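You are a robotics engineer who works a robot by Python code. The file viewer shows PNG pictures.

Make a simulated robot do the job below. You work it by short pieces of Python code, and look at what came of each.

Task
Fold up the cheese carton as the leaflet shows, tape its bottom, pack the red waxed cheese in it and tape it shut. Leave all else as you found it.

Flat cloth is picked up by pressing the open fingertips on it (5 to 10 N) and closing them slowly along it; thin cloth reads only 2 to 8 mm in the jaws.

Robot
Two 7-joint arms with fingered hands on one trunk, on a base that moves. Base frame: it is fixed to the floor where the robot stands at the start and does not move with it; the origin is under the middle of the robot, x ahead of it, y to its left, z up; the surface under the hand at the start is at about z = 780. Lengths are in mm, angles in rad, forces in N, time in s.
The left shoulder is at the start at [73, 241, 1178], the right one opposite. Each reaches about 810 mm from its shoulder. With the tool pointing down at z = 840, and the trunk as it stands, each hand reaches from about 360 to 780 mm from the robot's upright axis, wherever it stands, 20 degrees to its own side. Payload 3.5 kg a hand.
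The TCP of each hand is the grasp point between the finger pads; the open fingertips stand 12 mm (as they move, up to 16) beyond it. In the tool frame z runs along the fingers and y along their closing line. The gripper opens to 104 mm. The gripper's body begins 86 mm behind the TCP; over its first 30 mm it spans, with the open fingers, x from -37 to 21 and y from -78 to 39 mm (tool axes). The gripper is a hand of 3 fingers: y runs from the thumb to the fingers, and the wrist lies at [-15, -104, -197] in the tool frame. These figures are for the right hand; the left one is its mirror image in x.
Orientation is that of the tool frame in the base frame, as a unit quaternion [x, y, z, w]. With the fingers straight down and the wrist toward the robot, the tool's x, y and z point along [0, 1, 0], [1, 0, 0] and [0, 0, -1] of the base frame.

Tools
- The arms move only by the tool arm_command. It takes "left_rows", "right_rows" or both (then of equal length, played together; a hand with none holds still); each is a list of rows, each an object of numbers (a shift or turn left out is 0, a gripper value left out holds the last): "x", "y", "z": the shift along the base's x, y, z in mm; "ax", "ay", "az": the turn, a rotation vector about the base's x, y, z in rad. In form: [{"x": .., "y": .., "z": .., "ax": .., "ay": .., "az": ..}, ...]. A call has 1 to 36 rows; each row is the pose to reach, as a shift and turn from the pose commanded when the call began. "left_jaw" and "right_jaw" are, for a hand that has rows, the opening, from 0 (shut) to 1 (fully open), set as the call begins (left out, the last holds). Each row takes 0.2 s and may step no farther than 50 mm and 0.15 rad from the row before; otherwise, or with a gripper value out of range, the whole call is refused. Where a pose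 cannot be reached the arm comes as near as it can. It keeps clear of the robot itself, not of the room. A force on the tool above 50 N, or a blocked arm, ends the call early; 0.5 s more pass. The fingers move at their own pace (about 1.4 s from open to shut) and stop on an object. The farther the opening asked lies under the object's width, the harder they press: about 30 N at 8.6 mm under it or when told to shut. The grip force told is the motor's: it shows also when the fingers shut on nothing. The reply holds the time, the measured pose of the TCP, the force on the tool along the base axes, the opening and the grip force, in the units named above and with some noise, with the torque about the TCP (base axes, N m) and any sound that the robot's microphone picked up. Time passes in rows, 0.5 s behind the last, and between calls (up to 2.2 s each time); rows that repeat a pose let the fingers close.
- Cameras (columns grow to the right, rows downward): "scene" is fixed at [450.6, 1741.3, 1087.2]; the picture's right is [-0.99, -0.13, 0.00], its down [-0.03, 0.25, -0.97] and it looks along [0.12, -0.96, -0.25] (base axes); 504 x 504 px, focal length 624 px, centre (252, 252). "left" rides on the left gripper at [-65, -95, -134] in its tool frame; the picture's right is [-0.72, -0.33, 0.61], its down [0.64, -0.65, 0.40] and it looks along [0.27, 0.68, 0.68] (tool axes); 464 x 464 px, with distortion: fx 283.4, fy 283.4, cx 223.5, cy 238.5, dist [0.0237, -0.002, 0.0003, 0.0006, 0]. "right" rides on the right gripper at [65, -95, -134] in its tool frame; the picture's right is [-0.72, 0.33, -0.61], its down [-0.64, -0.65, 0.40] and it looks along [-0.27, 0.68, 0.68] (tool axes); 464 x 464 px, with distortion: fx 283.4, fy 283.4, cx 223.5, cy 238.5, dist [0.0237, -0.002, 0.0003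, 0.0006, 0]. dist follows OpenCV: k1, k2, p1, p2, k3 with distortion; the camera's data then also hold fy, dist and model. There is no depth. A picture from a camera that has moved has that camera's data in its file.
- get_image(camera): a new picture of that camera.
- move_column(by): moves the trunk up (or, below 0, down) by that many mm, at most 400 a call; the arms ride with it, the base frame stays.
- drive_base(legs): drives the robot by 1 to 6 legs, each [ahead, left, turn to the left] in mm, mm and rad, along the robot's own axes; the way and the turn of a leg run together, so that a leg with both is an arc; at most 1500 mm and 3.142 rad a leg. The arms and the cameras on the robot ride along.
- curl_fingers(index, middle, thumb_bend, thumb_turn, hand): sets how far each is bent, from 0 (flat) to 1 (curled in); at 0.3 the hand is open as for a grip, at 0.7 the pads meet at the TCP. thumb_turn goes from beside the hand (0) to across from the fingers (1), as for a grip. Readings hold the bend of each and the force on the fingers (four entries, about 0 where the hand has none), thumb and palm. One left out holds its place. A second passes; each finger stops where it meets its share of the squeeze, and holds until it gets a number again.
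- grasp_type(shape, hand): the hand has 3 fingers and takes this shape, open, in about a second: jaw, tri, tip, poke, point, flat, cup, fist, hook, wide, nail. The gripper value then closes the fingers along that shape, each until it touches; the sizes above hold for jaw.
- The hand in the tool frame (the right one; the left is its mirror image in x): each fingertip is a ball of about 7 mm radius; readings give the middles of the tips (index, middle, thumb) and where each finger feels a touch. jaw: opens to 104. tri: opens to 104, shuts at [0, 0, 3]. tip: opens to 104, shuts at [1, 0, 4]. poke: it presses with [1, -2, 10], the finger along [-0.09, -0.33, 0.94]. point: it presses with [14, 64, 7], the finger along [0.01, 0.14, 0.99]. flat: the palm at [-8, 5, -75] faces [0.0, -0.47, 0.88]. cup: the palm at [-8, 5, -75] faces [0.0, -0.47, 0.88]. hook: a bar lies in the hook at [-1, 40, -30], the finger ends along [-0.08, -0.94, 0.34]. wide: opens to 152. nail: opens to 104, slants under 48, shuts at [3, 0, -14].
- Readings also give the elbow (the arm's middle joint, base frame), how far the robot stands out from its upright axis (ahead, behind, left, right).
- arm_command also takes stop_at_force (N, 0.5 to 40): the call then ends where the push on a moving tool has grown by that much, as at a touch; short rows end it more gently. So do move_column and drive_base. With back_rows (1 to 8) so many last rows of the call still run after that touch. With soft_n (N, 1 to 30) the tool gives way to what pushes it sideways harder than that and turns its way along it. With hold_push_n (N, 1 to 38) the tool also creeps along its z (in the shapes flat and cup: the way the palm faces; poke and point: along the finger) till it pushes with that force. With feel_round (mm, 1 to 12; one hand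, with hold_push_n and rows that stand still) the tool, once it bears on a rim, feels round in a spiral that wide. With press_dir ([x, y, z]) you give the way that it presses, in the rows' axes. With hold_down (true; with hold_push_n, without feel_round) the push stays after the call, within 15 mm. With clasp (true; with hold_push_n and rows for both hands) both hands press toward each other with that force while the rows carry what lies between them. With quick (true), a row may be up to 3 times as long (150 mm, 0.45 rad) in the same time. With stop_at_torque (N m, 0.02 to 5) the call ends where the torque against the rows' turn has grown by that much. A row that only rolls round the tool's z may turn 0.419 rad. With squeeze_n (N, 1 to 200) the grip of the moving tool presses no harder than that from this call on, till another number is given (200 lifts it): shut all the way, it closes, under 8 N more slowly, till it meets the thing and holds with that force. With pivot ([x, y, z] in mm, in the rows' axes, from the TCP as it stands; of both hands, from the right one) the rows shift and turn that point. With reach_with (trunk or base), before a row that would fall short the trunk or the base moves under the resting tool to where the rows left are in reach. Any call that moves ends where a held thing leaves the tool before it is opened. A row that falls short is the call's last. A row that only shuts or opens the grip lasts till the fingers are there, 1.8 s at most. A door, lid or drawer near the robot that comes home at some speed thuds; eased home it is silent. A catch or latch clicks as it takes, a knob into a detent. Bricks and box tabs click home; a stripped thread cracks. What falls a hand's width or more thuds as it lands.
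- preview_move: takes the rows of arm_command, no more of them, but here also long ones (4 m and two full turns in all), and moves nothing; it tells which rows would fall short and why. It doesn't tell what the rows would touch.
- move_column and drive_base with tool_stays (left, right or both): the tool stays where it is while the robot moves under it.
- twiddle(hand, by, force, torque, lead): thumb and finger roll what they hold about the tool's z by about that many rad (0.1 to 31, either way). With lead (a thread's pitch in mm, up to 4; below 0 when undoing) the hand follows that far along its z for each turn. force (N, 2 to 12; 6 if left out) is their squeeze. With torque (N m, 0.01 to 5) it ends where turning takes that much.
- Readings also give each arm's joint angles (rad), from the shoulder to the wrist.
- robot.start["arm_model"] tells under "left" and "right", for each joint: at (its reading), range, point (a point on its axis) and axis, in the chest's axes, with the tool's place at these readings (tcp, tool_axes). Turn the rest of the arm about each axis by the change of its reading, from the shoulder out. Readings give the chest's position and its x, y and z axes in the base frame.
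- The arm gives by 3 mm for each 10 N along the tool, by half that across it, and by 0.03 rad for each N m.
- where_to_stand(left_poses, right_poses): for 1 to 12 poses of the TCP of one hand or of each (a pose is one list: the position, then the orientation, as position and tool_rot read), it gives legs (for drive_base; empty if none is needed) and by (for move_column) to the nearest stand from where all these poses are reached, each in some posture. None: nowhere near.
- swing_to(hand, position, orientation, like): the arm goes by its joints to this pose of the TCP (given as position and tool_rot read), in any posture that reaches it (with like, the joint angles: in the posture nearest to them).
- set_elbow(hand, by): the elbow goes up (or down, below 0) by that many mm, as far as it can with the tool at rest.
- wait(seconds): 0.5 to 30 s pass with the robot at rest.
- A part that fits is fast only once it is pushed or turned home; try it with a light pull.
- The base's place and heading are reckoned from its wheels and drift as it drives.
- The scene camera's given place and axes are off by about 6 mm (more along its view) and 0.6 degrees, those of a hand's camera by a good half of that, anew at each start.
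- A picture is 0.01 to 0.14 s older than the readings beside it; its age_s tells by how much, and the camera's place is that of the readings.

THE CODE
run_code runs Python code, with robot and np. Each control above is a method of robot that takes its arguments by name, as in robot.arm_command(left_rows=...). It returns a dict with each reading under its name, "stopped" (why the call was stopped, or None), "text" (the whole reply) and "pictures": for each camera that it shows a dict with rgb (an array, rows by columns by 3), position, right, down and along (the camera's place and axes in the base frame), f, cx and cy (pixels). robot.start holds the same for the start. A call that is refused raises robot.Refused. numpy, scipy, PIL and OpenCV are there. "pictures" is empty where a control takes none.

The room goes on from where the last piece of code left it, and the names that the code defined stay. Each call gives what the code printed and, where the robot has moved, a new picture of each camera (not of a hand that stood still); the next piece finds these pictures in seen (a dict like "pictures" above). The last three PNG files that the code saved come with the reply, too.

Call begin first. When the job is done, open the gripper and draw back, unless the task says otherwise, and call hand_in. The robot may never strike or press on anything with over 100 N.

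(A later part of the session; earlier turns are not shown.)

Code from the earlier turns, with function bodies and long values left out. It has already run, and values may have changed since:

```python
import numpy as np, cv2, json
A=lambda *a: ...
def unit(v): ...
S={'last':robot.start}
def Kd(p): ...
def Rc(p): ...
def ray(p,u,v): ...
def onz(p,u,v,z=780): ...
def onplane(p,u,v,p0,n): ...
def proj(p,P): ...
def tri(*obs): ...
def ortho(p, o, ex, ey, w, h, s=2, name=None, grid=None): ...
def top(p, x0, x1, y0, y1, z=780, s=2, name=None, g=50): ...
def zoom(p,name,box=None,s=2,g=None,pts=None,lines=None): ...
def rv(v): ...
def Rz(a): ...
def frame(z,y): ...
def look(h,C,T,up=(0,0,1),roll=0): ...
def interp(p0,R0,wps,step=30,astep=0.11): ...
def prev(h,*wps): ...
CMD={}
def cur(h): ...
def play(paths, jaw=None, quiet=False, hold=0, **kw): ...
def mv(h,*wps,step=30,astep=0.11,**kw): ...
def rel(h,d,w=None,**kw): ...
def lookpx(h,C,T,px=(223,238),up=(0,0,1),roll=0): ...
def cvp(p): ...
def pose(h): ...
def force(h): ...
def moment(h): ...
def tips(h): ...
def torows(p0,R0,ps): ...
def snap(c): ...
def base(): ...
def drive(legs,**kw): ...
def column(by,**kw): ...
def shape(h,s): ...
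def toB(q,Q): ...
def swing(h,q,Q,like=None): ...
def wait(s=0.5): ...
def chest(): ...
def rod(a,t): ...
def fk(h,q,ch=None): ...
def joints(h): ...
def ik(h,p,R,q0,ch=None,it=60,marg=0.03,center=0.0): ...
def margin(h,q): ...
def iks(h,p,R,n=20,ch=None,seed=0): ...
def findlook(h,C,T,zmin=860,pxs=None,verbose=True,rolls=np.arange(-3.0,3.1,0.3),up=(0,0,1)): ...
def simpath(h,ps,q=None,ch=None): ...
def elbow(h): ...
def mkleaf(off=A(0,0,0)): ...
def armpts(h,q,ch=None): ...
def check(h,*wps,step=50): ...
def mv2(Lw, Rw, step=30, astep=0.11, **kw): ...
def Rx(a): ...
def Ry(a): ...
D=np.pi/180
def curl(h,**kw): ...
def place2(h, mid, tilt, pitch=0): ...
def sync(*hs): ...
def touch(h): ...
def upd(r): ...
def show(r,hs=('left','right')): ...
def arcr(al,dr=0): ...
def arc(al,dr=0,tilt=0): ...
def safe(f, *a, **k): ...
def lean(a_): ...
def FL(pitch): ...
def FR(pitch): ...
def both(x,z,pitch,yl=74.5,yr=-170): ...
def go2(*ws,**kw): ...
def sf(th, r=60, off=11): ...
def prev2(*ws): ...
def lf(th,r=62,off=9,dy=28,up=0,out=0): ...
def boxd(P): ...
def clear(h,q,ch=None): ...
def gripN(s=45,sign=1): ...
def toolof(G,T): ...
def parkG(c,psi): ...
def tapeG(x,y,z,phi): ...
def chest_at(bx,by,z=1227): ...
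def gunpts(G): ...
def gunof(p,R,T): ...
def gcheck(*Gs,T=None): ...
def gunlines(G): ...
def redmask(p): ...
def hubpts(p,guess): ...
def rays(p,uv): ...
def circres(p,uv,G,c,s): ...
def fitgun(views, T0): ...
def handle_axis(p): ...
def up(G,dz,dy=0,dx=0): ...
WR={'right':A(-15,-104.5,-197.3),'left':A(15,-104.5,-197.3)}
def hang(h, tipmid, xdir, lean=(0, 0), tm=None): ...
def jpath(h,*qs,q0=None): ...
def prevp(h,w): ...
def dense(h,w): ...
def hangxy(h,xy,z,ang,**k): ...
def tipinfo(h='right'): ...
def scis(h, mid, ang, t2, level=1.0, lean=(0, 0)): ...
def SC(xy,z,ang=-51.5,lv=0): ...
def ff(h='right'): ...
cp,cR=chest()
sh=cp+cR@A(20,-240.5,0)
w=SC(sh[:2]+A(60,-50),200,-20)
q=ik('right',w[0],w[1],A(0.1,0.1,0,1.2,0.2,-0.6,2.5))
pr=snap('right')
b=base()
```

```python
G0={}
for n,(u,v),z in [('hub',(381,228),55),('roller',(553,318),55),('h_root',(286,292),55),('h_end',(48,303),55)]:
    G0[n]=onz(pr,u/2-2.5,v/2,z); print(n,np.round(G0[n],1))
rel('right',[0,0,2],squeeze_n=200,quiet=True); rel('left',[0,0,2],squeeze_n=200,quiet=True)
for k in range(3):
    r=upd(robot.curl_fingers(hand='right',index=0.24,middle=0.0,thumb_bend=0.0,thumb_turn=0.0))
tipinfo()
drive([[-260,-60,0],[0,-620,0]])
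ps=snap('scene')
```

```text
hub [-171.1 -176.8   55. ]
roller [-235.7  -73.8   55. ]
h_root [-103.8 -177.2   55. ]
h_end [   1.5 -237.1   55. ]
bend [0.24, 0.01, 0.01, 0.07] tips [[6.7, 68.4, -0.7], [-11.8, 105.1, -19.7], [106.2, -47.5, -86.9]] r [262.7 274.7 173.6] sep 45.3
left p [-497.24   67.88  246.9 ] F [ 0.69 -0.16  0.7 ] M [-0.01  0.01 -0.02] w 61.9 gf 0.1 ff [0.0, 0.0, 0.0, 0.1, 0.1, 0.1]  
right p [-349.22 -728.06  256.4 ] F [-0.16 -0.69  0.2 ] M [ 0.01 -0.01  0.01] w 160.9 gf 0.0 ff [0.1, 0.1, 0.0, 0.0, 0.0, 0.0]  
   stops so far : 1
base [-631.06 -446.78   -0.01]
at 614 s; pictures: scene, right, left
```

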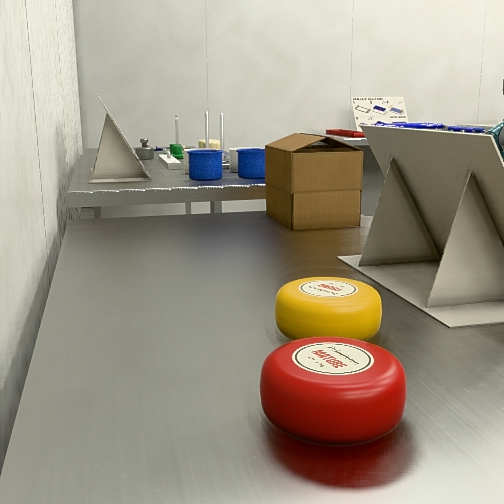

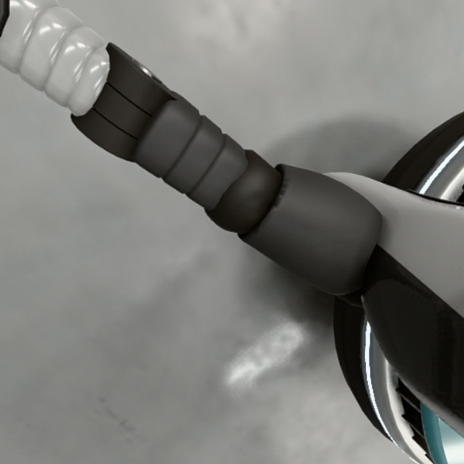

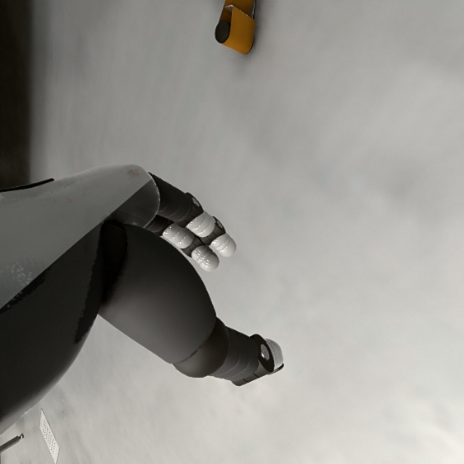

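```python
def goto(x,y,th=None,**kw):
    b=base(); d=A(x,y)-b[:2]; c,s=np.cos(b[2]),np.sin(b[2])
    legs=[[c*d[0]+s*d[1],-s*d[0]+c*d[1],0]]
    if th is not None and abs(th-b[2])>0.015: legs.append([0,0,th-b[2]])
    return drive(legs,**kw)
for k in range(3):
    r=upd(robot.curl_fingers(hand='right',thumb_bend=0.2,thumb_turn=1.0))
tipinfo()
drive([[0,0,95*D-base()[2]]])
goto(-268,-472)
pr=snap('right'); zoom(pr,'r.png',s=2,pts=list(tips('right'))+list(G0.values()))
```

```text
bend [0.24, 0.01, 0.24, 0.99] tips [[6.7, 68.4, -0.7], [-11.8, 105.1, -19.7], [0.9, -69.2, -2.3]] r [262.7 274.7 198.8] sep 45.3
left p [-1158.55  -370.32   246.4 ] F [-0.02 -0.32  0.1 ] M [ 0.03 -0.    0.03] w 61.9 gf 0.0 ff [0.0, 0.0, 0.1, 0.1, 0.1, 0.0]  
right p [-385.02 -132.3   255.5 ] F [-0.72 -0.47 -1.2 ] M [ 0.02 -0.01 -0.03] w 120.8 gf 0.0 ff [0.1, 0.1, 0.1, 0.1, 0.1, 0.0]  
   stops so far : 1
base [-635.18 -444.96    1.68]
left p [-797.88 -400.59  246.6 ] F [1.11 0.1  0.7 ] M [-0.02 -0.01  0.  ] w 61.9 gf 0.0 ff [0.0, 0.0, 0.1, 0.1, 0.1, 0.1]  
right p [ -23.01 -161.05  254.9 ] F [ 0.98  0.05 -0.6 ] M [-0.   -0.01  0.01] w 120.8 gf 0.0 ff [0.0, 0.0, 0.0, 0.0, 0.1, 0.0]  
   stops so far : 1
base [-270.7  -476.18    1.68]
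at 624 s; pictures: scene, right, left, r.png
```

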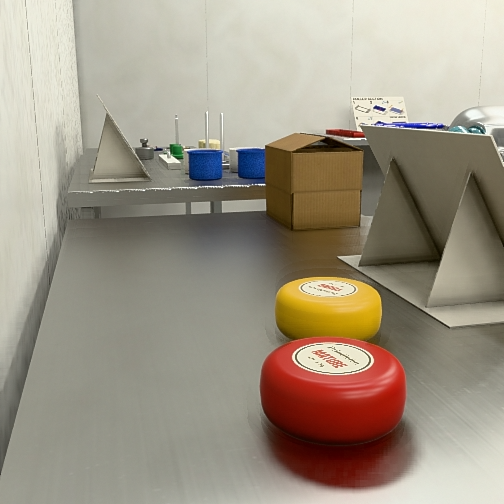

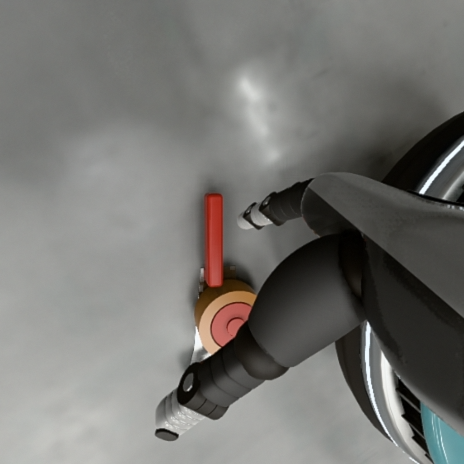

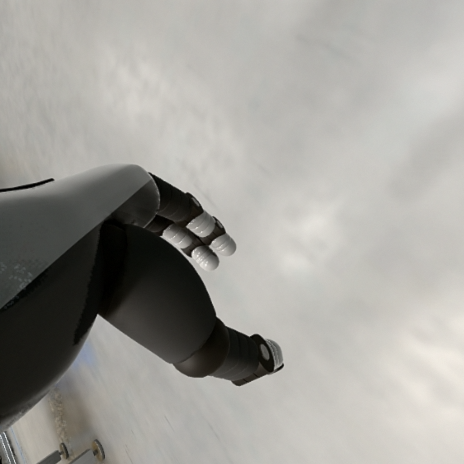

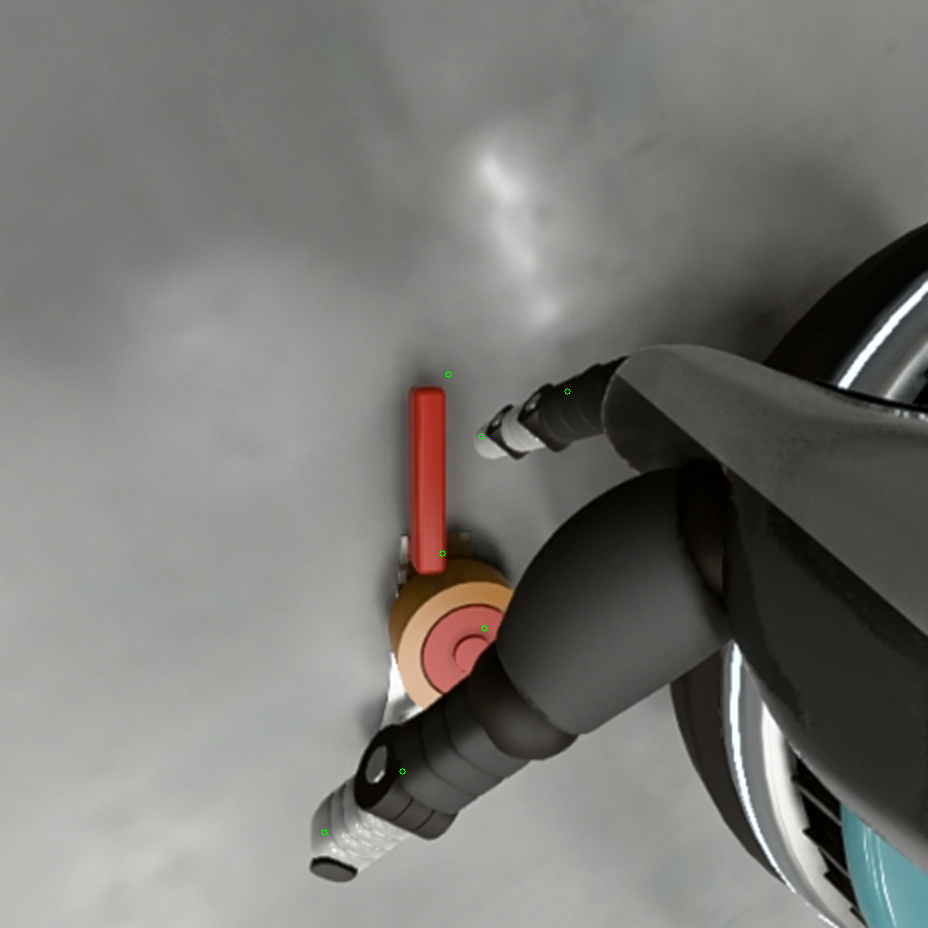

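```python
he=onz(pr,427/2-2.5,388/2,55); hr=onz(pr,428/2-2.5,573/2,55); print(he,hr)
gd=unit(hr-he); gaz=np.degrees(np.arctan2(gd[1],gd[0])); print('gun az',gaz)
column(-52)
cp,cR=chest(); sh=cp+cR@A(20,-240.5,0); shl=cp+cR@A(20,240.5,0); print('shoulders',sh,shl)
b=base()
def relb(p): 
    d=A(p)[:2]-b[:2]; c,s=np.cos(b[2]),np.sin(b[2]); return np.round(A(c*d[0]+s*d[1],-s*d[0]+c*d[1]),1)
P0=he+gd*25; print('pinch',P0,relb(P0),relb(sh))
t2=A(S['last']['right_fingertips'])[:2]
mv('right',SC(P0,100,gaz-90),step=20); print(np.round(joints('right'),2))
pr=snap('right'); zoom(pr,'r.png',box=(140,120,340,320),s=5,pts=list(tips('right'))+[he,hr])
```

```text
[   1.23 -218.06   55.  ] [-109.53 -159.29   55.  ]
gun az 152.0473554571223
left p [-798.03 -400.42  196.2 ] F [0.52 0.23 0.1 ] M [-0.02  0.03  0.02] w 61.9 gf 0.1 ff [0.0, 0.0, 0.0, 0.0, 0.1, 0.1]  
right p [ -22.83 -161.12  204.3 ] F [ 0.35  0.62 -0.4 ] M [ 0.01 -0.03  0.  ] w 120.8 gf 0.0 ff [0.1, 0.0, 0.0, 0.1, 0.0, 0.1]  
   stops so far : 1
chest [-157.3, -389.6, 906.5] [-1.0, 753.0]
shoulders [ -50.77 -263.37  897.04] [-529.18 -313.13  897.04]
pinch [ -20.86 -206.34   55.  ] [ 242.5 -276.1] [ 188.9 -240.4]
right p [ -14.83 -138.16  153.1 ] F [-0.21  0.83  0.2 ] M [ 0.03 -0.04 -0.01] w 120.8 gf 0.1 ff [0.0, 0.1, 0.0, 0.1, 0.0, 0.0]  
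   stops so far : 1
[ 0.12 -0.03  0.2   1.02  0.2  -0.5   2.92]
at 627 s; pictures: scene, right, left, r.png
```

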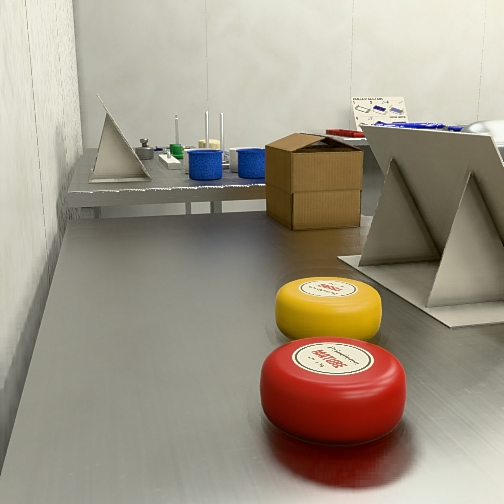

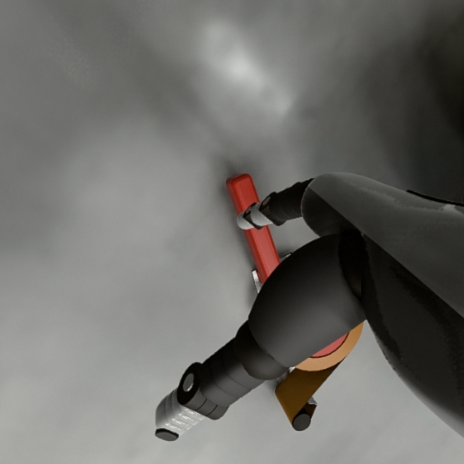

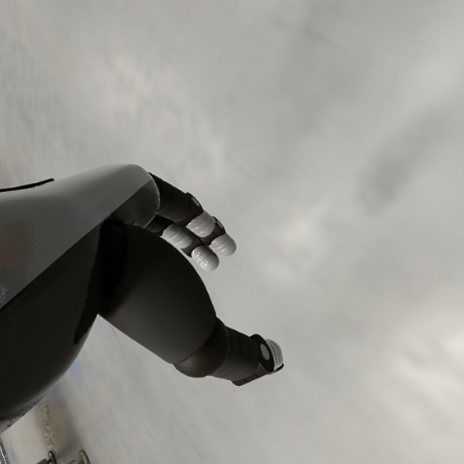

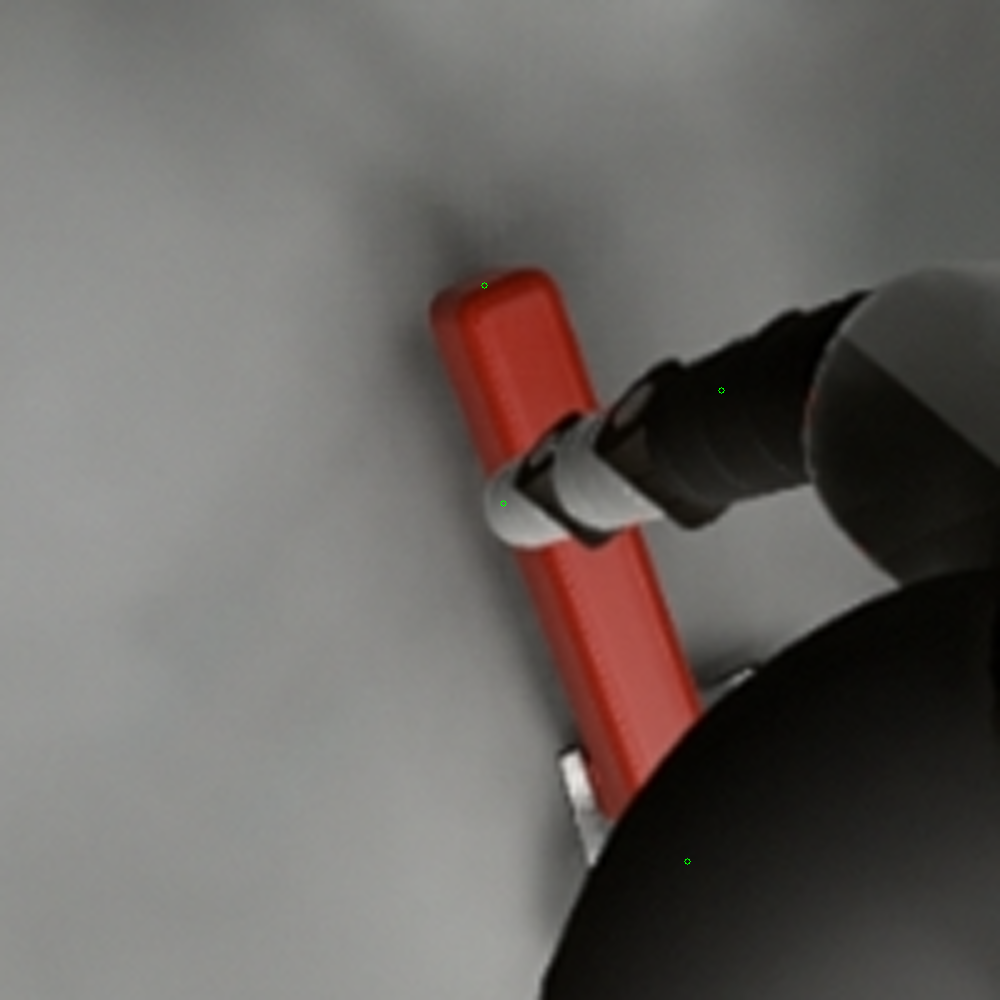

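```python
drive([[24,-14,0]],tool_stays='right'); b=base()
pr=snap('right'); zoom(pr,'r.png',box=(140,120,340,320),s=5,pts=list(tips('right'))); print(relb(P0),np.round(tips('right'),1))
```

```text
left p [-787.19 -375.13  194.7 ] F [ 0.19 -0.61 -0.6 ] M [-0.02 -0.02 -0.06] w 61.9 gf 0.0 ff [0.0, 0.0, 0.0, 0.0, 0.0, 0.0]  
right p [ -14.53 -138.49  153.4 ] F [0.23 0.87 0.1 ] M [-0.01  0.   -0.03] w 120.8 gf 0.0 ff [0.0, 0.0, 0.0, 0.0, 0.1, 0.0]  
   stops so far : 1
base [-255.19 -447.99    1.68]
[ 215.4 -258.6] [[ -11.5 -187.   104.8]
 [ -31.7 -225.7   92.7]
 [ -11.1  -92.7  203.6]]
at 628 s; pictures: scene, left, r.png
```

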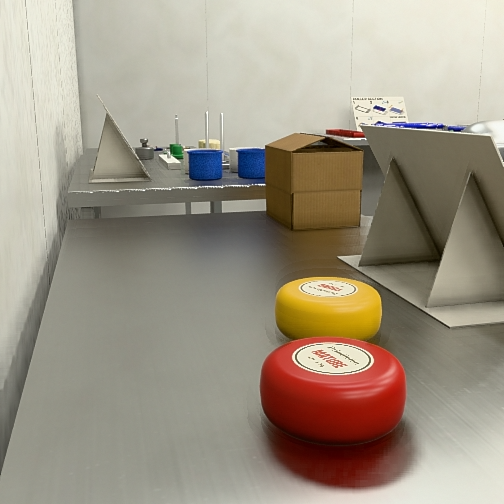

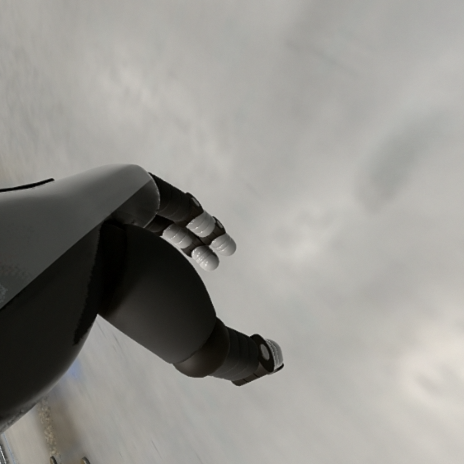

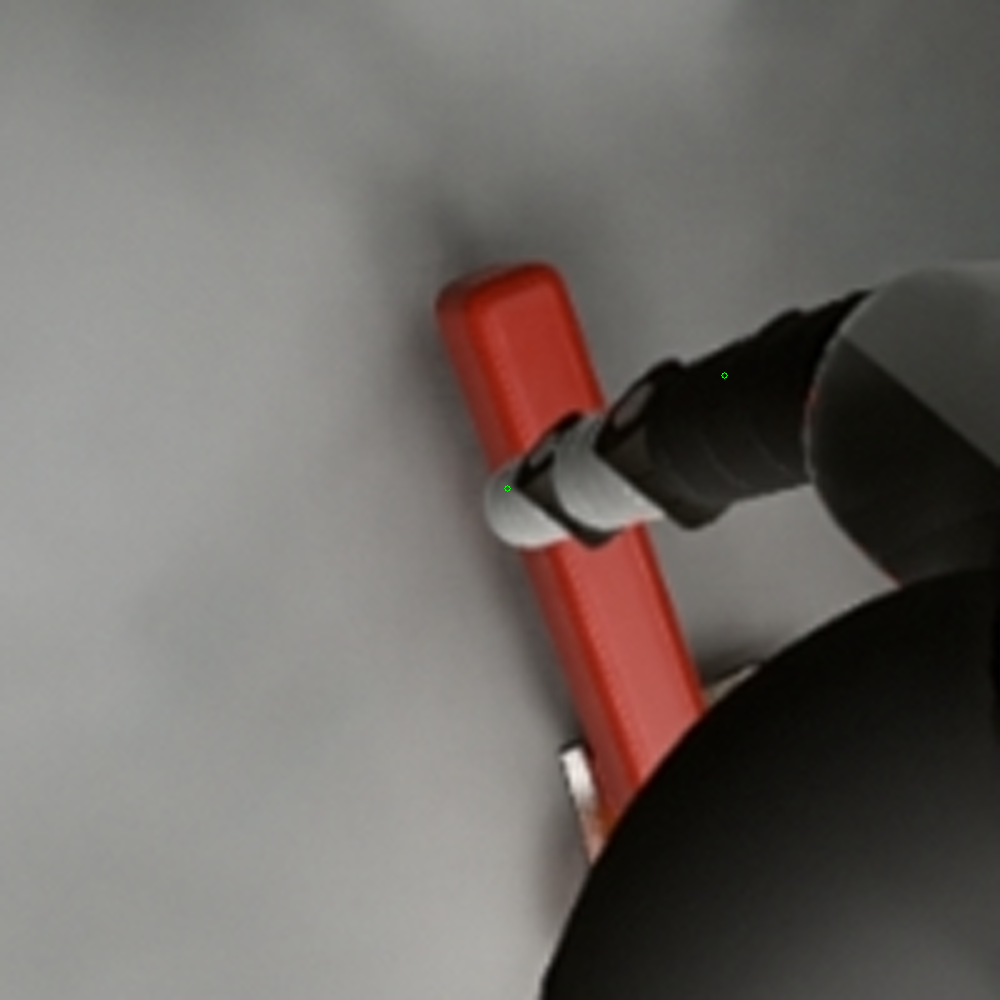

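```python
he=onz(pr,243.6-3,173.6,55); h2=onz(pr,271-3,260,55); gd=unit(h2-he); gaz=np.degrees(np.arctan2(gd[1],gd[0])); print(he,gaz)
gaz=(gaz+152)/2; gd=A(np.cos(gaz*D),np.sin(gaz*D),0)
P0=he+gd*25; print(P0,relb(P0))
CMD.clear()
mv('right',SC(P0,72,gaz-90),step=10,quiet=True)
r=mv('right',SC(P0,47.5,gaz-90),step=3,stop_at_force=4,hold=2); print(np.round(joints('right'),2)); ff()
def repose(zw=None,n=4):
    global t2
    t2=A(S['last']['right_fingertips'])[:2]
    w=SC(P0,50,gaz-90); wr=w[0]+w[1]@WR['right']
    w=(w[0]+A(0,0,ZW-wr[2]),w[1])
    mv('right',w,step=3,astep=0.05,hold=1,quiet=True); print('   q',np.round(joints('right'),2),'line az',round(np.degrees(np.arctan2(*(tips('right')[0]-tips('right')[1])[[1,0]])),1)); ff()
p,R=pose('right'); ZW=(p+R@WR['right'])[2]; print('wrist z',ZW)
r=upd(robot.curl_fingers(hand='right',index=0.16,middle=0.0)); tipinfo(); ff(); repose()
pr=snap('right'); zoom(pr,'r.png',box=(140,120,340,320),s=5,pts=list(tips('right')))
```

```text
[  -0.25 -220.82   55.  ] 150.7208391649374
[ -22.19 -208.84   55.  ] [ 213.1 -257. ]
right p [ -12.41 -141.03  102.8 ] F [ 0.21  0.05 -0.35] M [-0.03 -0.02 -0.02] w 120.8 gf 0.1 ff [0.0, 0.1, 0.0, 0.0, 0.1, 0.0]  
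   stops so far : 1
[ 0.42  0.07 -0.28  0.26  1.02 -0.02  2.57]
ff [0.0, 0.1, 0.0, 0.0, 0.1, 0.0] F [ 0.6  0.8 -0.3] tipsW [[-10.2, -189.3, 53.9], [-31.2, -227.4, 41.5]] {}
wrist z 315.55494276461985
bend [0.16, 0.0, 0.27, 0.99] tips [[8.6, 79.5, -7.7], [-11.4, 105.8, -18.1], [-0.2, -68.0, -2.4]] r [265.3 276.3 198.8] sep 34.6
ff [1.9, 2.7, 0.0, 0.0, 0.0, 0.1] F [-0.  -0.9  0.5] tipsW [[-10.2, -203.2, 50.6], [-32.0, -228.0, 39.9]] {'right_touch': [[3.7, 86.5, -6.7], [-9.3, 101.2, -16.6], None]}
   q [ 0.46  0.14 -0.88  0.28  1.29  0.04  2.68] line az 61.5
ff [2.4, 0.0, 0.1, 0.0, 0.0, 0.0] F [0.5 0.7 2.7] tipsW [[-12.8, -200.8, 50.2], [-29.4, -231.2, 40.2]] {'right_touch': [[10.5, 91.3, -10.8], None, None]}
at 635 s; pictures: scene, right, r.png
```

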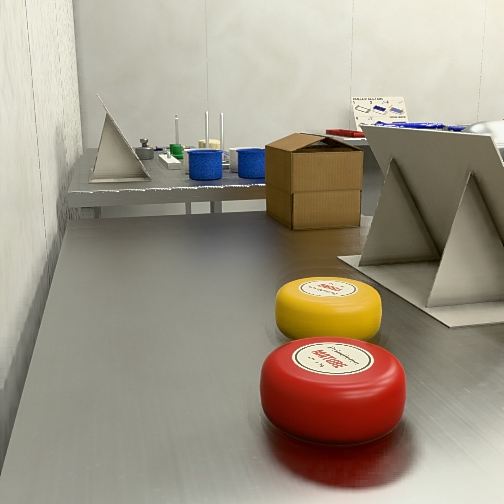

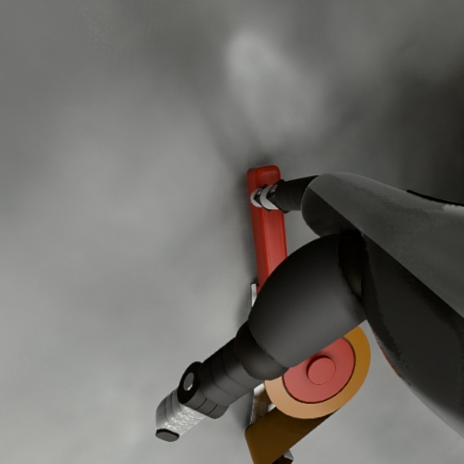

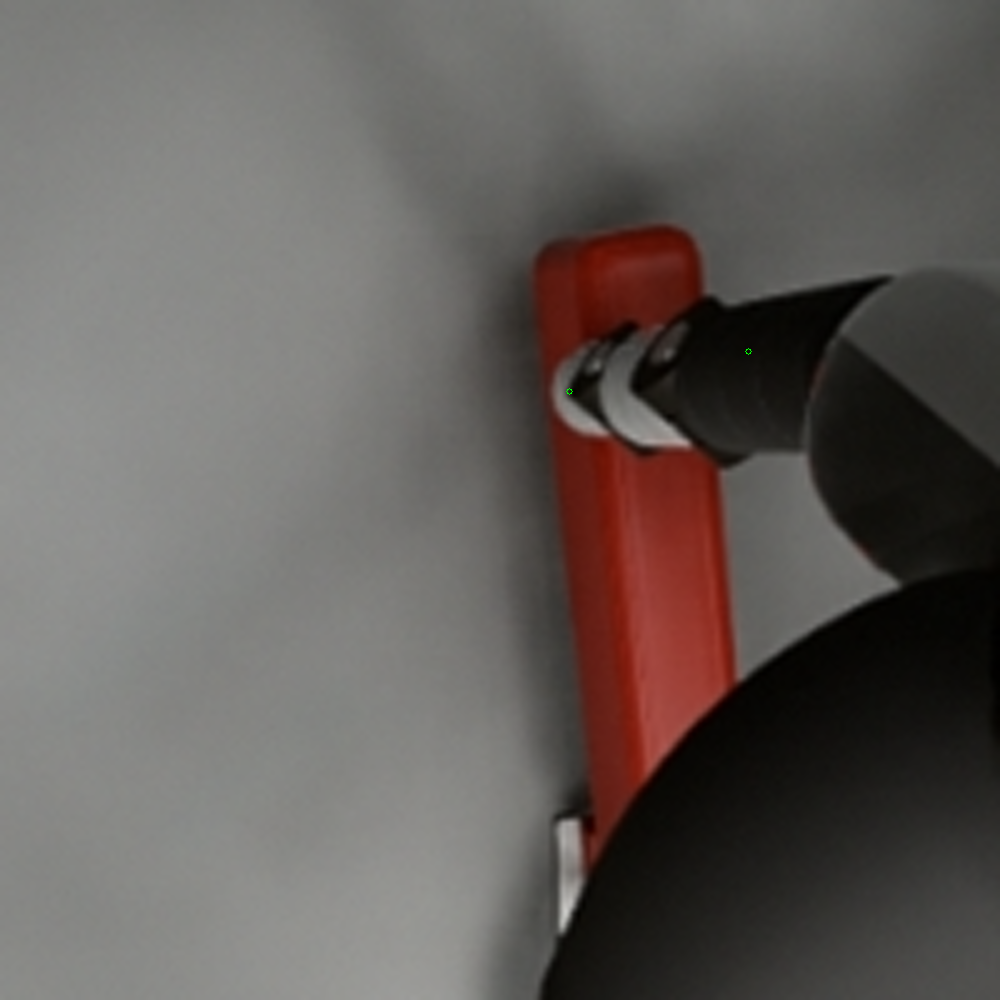

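```python
tipinfo()
CMD.clear()
rel('right',[0,0,22],step=4); print(np.round(joints('right'),2)); ff()
for k in range(2): r=upd(robot.curl_fingers(hand='right',index=0.19,middle=0.0))
tipinfo(); t2=A(S['last']['right_fingertips'])[:2]
mv('right',SC(P0,74,gaz-90),step=5); print(np.round(joints('right'),2)); ff()
pr=snap('right'); zoom(pr,'r.png',box=(140,120,340,320),s=5,pts=list(tips('right')))
```

```text
bend [0.1, 0.0, 0.27, 0.99] tips [[9.8, 83.8, -11.7], [-11.2, 110.5, -23.9], [-0.2, -68.0, -2.4]] r [265.6 276.2 198.8] sep 36.1
right p [ -31.16 -135.98  125.8 ] F [ 0.04  0.09 -0.2 ] M [-0.02  0.01 -0.04] w 138.5 gf 0.1 ff [0.1, 0.0, 0.0, 0.1, 0.0, 0.0]  
   stops so far : 1
[ 0.18 -0.02  0.16  0.76  0.42 -0.32  2.54]
ff [0.1, 0.0, 0.0, 0.1, 0.0, 0.0] F [ 0.   0.1 -0.2] tipsW [[-14.5, -201.4, 71.8], [-30.8, -224.5, 62.8]] {}
bend [0.19, 0.0, 0.27, 0.99] tips [[7.4, 74.5, -5.5], [-11.5, 106.1, -20.4], [-0.2, -68.0, -2.4]] r [263.3 275.1 198.8] sep 39.7
right p [ -19.13 -135.41  131.1 ] F [ 0.06 -0.13  0.5 ] M [ 0.01 -0.04 -0.03] w 128.0 gf 0.1 ff [0.0, 0.1, 0.0, 0.0, 0.0, 0.0]  
   stops so far : 1
[ 0.16 -0.04  0.22  0.81  0.34 -0.33  2.68]
ff [0.0, 0.1, 0.0, 0.0, 0.0, 0.0] F [ 0.1 -0.1  0.5] tipsW [[-12.1, -190.0, 80.1], [-30.3, -223.3, 68.2]] {}
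at 640 s; pictures: scene, right, r.png
```

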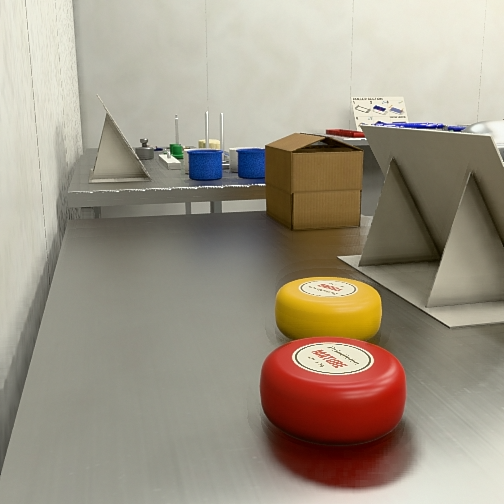

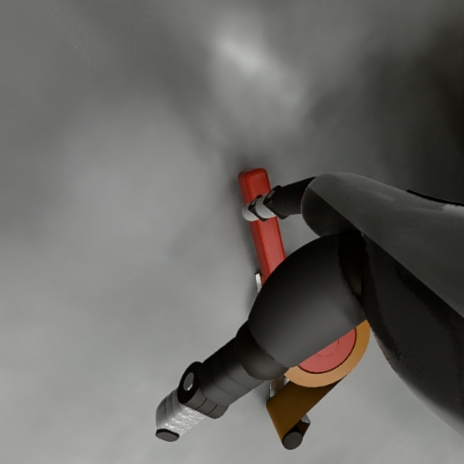

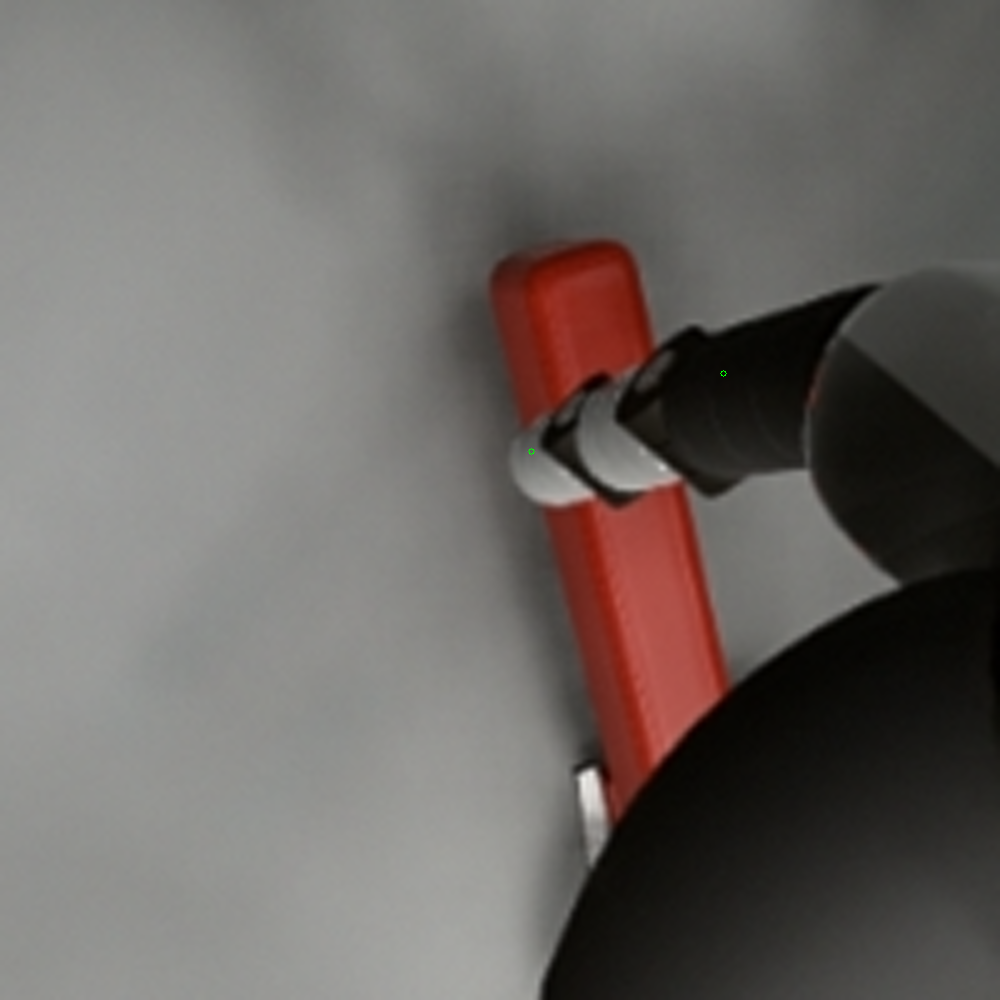

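```python
for k in range(2): r=upd(robot.curl_fingers(hand='right',index=0.4,middle=0.0))
tipinfo()
tm=A(S['last']['right_fingertips'])[1]
he=onz(pr,(580/5+140)-3,245/5+120,46); h2=onz(pr,(680/5+140)-3,700/5+120,46); gd=unit(h2-he); gaz=np.degrees(np.arctan2(gd[1],gd[0])); print(he,gaz)
def MP(xy,z,ang): return hangxy('right',xy,z,ang*D,tm=tm)
xy=he+gd*100
mv('right',MP(he+gd*40,85,gaz-90-30),MP(xy,75,gaz-90-20),step=15,quiet=True); print(np.round(joints('right'),2))
r=mv('right',MP(xy,46,gaz-90-20),step=1.5,stop_at_force=2.0); ff(); print(touch('right'))
CMD.clear(); rel('right',[0,0,40],step=10,quiet=True)
pr=snap('right'); zoom(pr,'r.png',s=2,pts=list(tips('right')))
```

```text
bend [0.4, 0.0, 0.19, 0.98] tips [[6.6, 45.4, 4.2], [-11.5, 106.1, -20.4], [-0.2, -68.0, -2.4]] r [252.1 275.1 198.8] sep 68.0
[  -1.75 -222.88   46.  ] 150.45082034802985
[ 0.22 -0.02 -0.13  0.85  0.17 -0.38  2.51]
STOPPED: stopped in row 17 (right hand): the force on the tool changed by as much as was asked; the
right p [-132.82  -99.42  120.1 ] F [-0.47  1.26  2.  ] M [-0.1  -0.1  -0.07] w 99.4 gf 1.1 ff [0.0, 2.4, 0.1, 0.1, 0.0, 0.0] touch [None, array([ -82.74, -172.42,   44.85]), None]
   stops so far : 1
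ff [0.0, 2.4, 0.1, 0.1, 0.0, 0.0] F [-0.5  1.3  2. ] tipsW [[-111.5, -115.5, 82.5], [-87.7, -170.2, 52.8]] {'right_touch': [None, [-7.5, 114.4, -18.9], None]}
[None, array([ -82.74, -172.42,   44.85]), None]
at 651 s; pictures: scene, right, r.png
```

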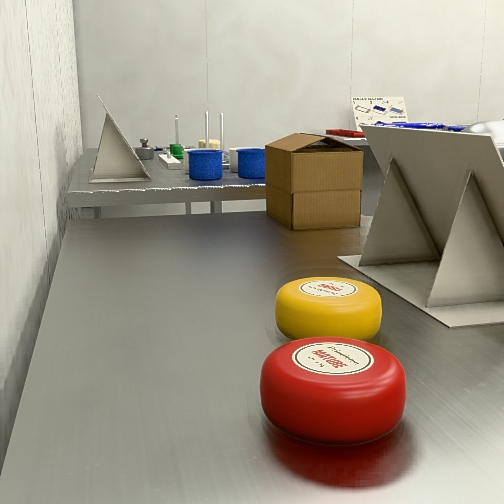

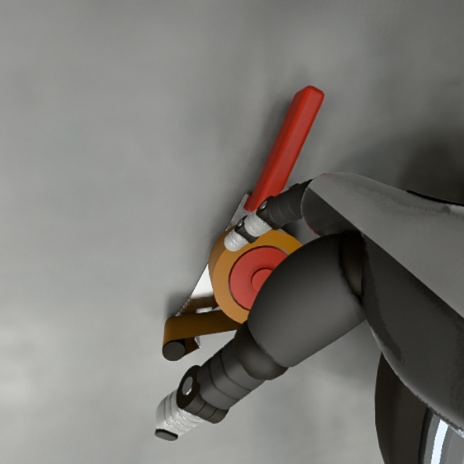

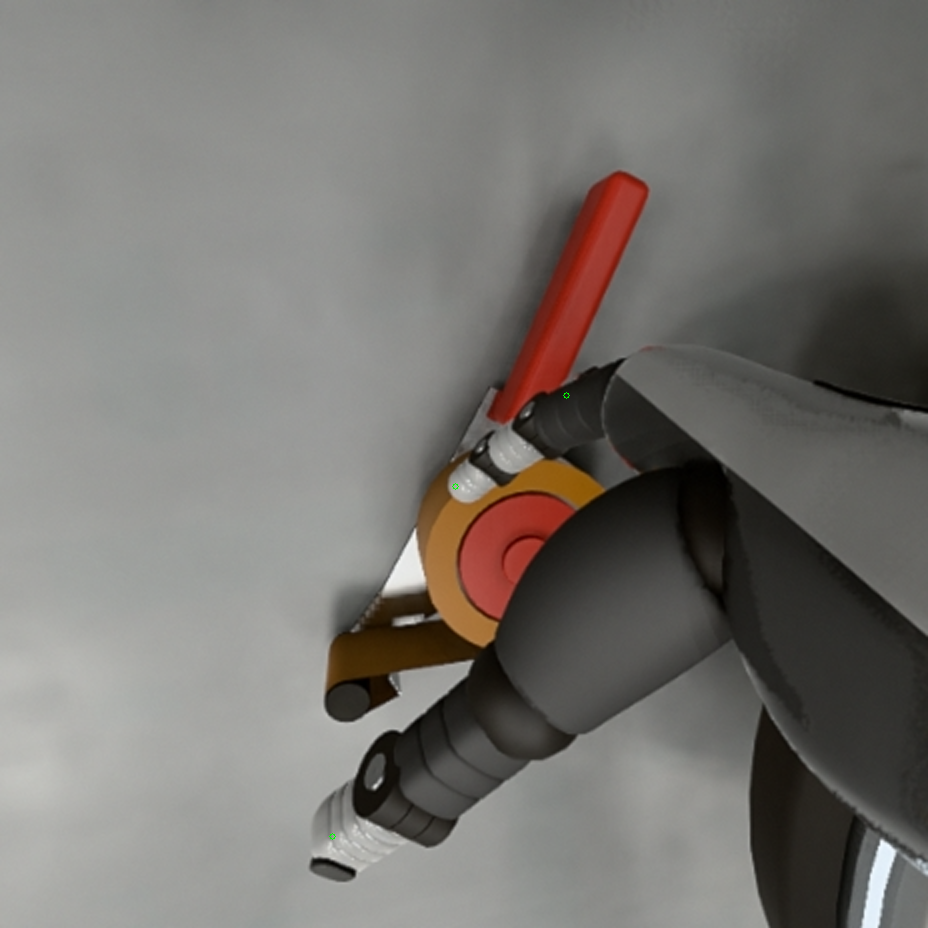

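```python
kn=onz(pr,531/2-3,561/2,60); print(kn,relb(kn))
mv('right',MP(kn,95,gaz-90-20),step=15,quiet=True); print(np.round(joints('right'),2))
r=mv('right',MP(kn,56,gaz-90-20),step=1.5,stop_at_force=2.0); ff(); print(touch('right'))
CMD.clear(); rel('right',[0,0,25],step=10,quiet=True)
q=kn-gd*42
mv('right',MP(q,80,gaz-90-20),step=15,quiet=True)
r=mv('right',MP(q,52,gaz-90-20),step=1.5,stop_at_force=2.0); ff(); print(touch('right'))
CMD.clear(); rel('right',[0,0,40],step=10,quiet=True)
pr=snap('right'); zoom(pr,'r.png',s=2,pts=list(tips('right')))
```

```text
[-177.9  -157.38   60.  ] [ 280.8 -107.7]
[ 0.26 -0.1  -0.35  0.88 -0.2  -0.48  3.  ]
  note right: off by [-1.15 -1.47 22.93] mm, 0.006 rad
right p [-224.05  -87.01  146.9 ] F [-0.39 -0.17  0.1 ] M [-0.02 -0.    0.01] w 99.5 gf 0.1 ff [0.1, 0.1, 0.0, 0.0, 0.0, 0.0]  
   right hand out of reach, approached as far as the arm can : row 14 (row 14: the arm would meet the robot's body; short by 4.0 mm and 0.0 rad)
   stops so far : 1
ff [0.1, 0.1, 0.0, 0.0, 0.0, 0.0] F [-0.4 -0.2  0.1] tipsW [[-202.7, -102.7, 109.2], [-179.8, -157.6, 77.1]] {}
None
STOPPED: stopped in row 14 (right hand): the force on the tool changed by as much as was asked; the
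right p [-186.49 -106.29  128.6 ] F [-0.02  0.22  0.5 ] M [-0.02  0.01 -0.02] w 99.5 gf 0.6 ff [0.1, 0.2, 0.1, 0.0, 0.1, 0.0]  
   stops so far : 1
ff [0.1, 0.2, 0.1, 0.0, 0.1, 0.0] F [-0.   0.2  0.5] tipsW [[-164.6, -121.9, 91.2], [-141.3, -176.8, 61.1]] {}
None
at 662 s; pictures: scene, right, r.png
```

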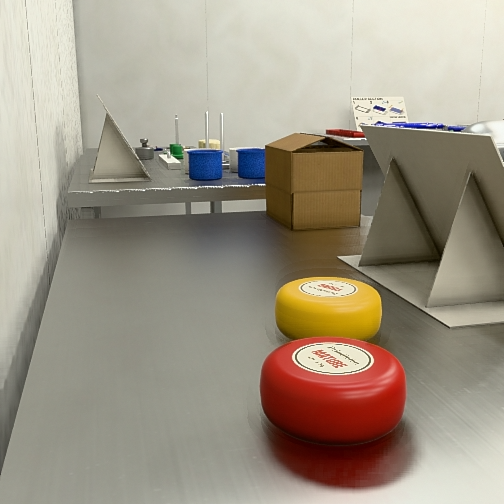

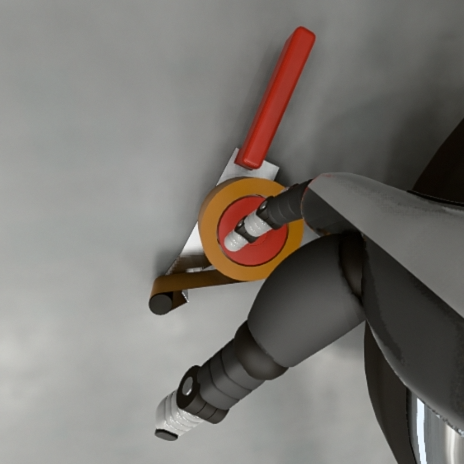

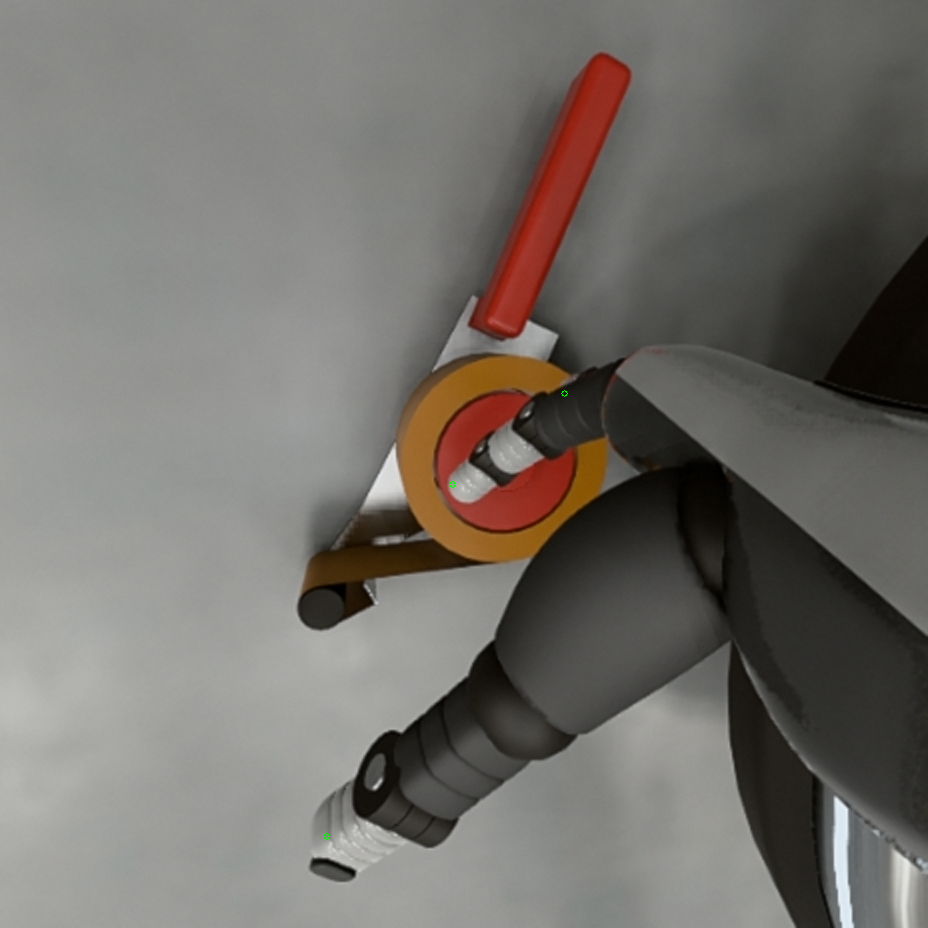

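```python
for k in range(2): r=upd(robot.curl_fingers(hand='right',index=0.2,middle=0.0))
tipinfo(); t2=A(S['last']['right_fingertips'])[:2]
P0=he+gd*35; print(P0,relb(P0))
mv('right',SC(he+gd*70,100,gaz-90),SC(P0,72,gaz-90),step=15); print(np.round(joints('right'),2)); ff()
pr=snap('right'); zoom(pr,'r.png',box=(140,120,340,320),s=5,pts=list(tips('right')))
```

```text
bend [0.2, 0.0, 0.26, 0.99] tips [[7.7, 73.1, -4.2], [-11.1, 106.1, -18.8], [-0.2, -68.0, -2.4]] r [263.3 276.1 198.8] sep 40.7
[ -32.2  -205.62   46.  ] [ 217.4 -247.4]
  note right: off by [-61.31  20.52  32.08] mm, 0.177 rad
right p [ -89.87 -114.79  160.7 ] F [-0.35 -0.08 -0.2 ] M [-0.03 -0.05  0.01] w 126.0 gf 0.1 ff [0.1, 0.1, 0.1, 0.0, 0.1, 0.1]  
   right hand out of reach, approached as far as the arm can : row 7 (row 7: the arm would meet the robot's body; short by 3.0 mm and 0.017 rad)
   stops so far : 1
[ 0.08 -0.08 -0.    1.06 -0.   -0.47  3.03]
ff [0.1, 0.1, 0.1, 0.0, 0.1, 0.1] F [-0.4 -0.1 -0.2] tipsW [[-74.8, -165.1, 109.1], [-87.7, -201.2, 95.4]] {}
at 666 s; pictures: scene, right, r.png
```

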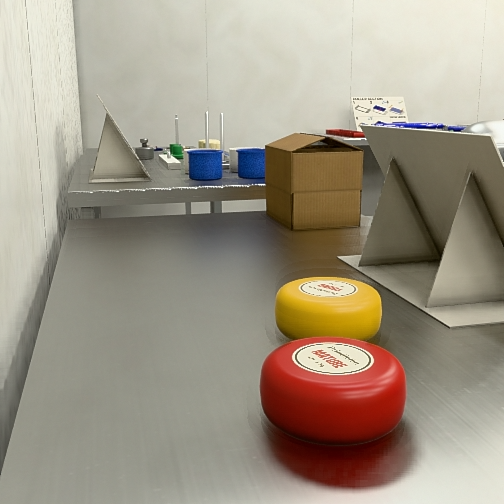

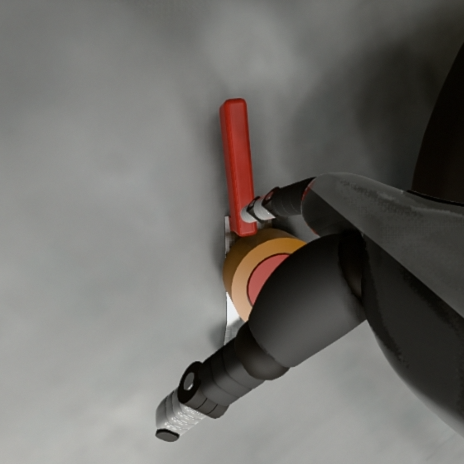

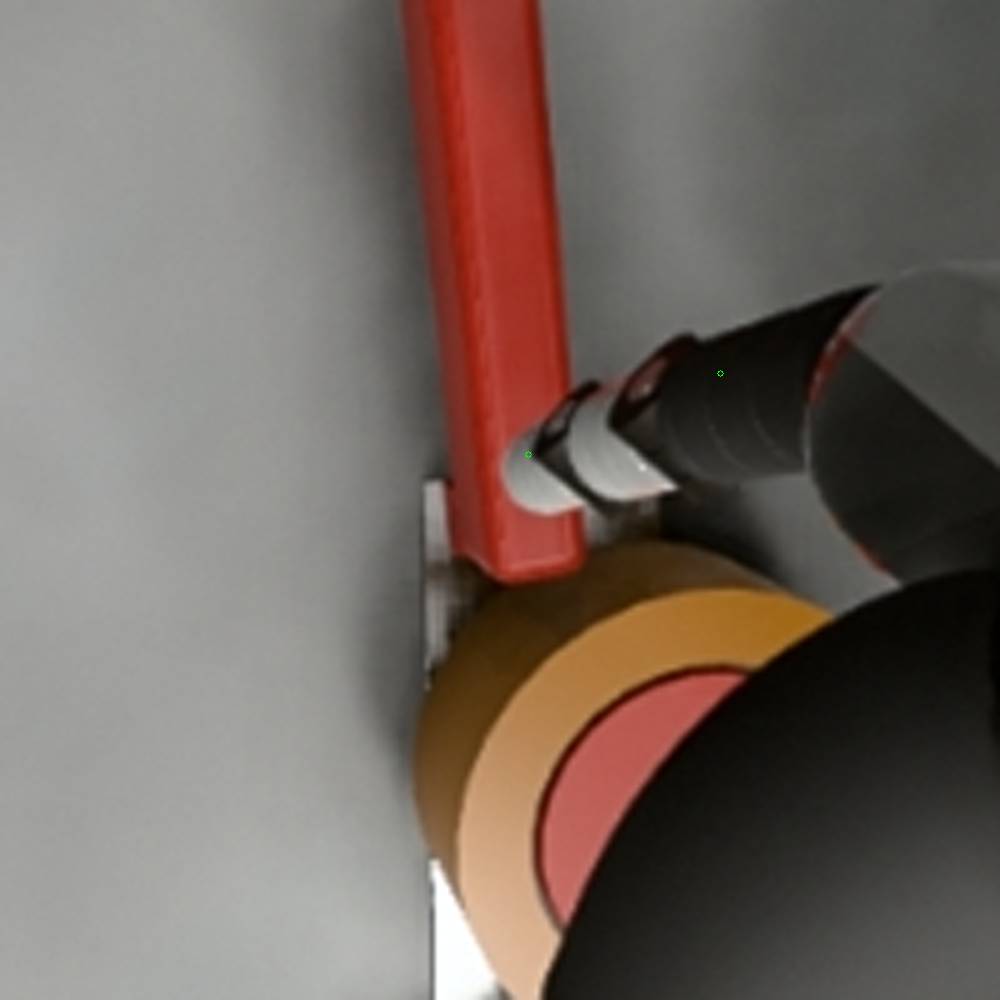

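```python
CMD.clear()
mv('right',SC(he+gd*20,100,gaz-90+15),SC(he+gd*20,85,gaz-90),SC(P0,72,gaz-90),step=15); print(np.round(joints('right'),2)); ff()
pr=snap('right'); zoom(pr,'r.png',box=(140,120,340,320),s=5,pts=list(tips('right')))
```

```text
right p [ -29.04 -135.51  128.4 ] F [-0.04  0.45  0.4 ] M [-0.01 -0.02 -0.04] w 126.0 gf 0.0 ff [0.1, 0.0, 0.1, 0.0, 0.0, 0.1]  
   stops so far : 1
[ 0.18 -0.05  0.17  0.8   0.2  -0.33  2.87]
ff [0.1, 0.0, 0.1, 0.0, 0.0, 0.1] F [-0.   0.4  0.4] tipsW [[-23.1, -189.2, 78.4], [-42.1, -222.8, 65.6]] {}
at 668 s; pictures: scene, right, r.png
```

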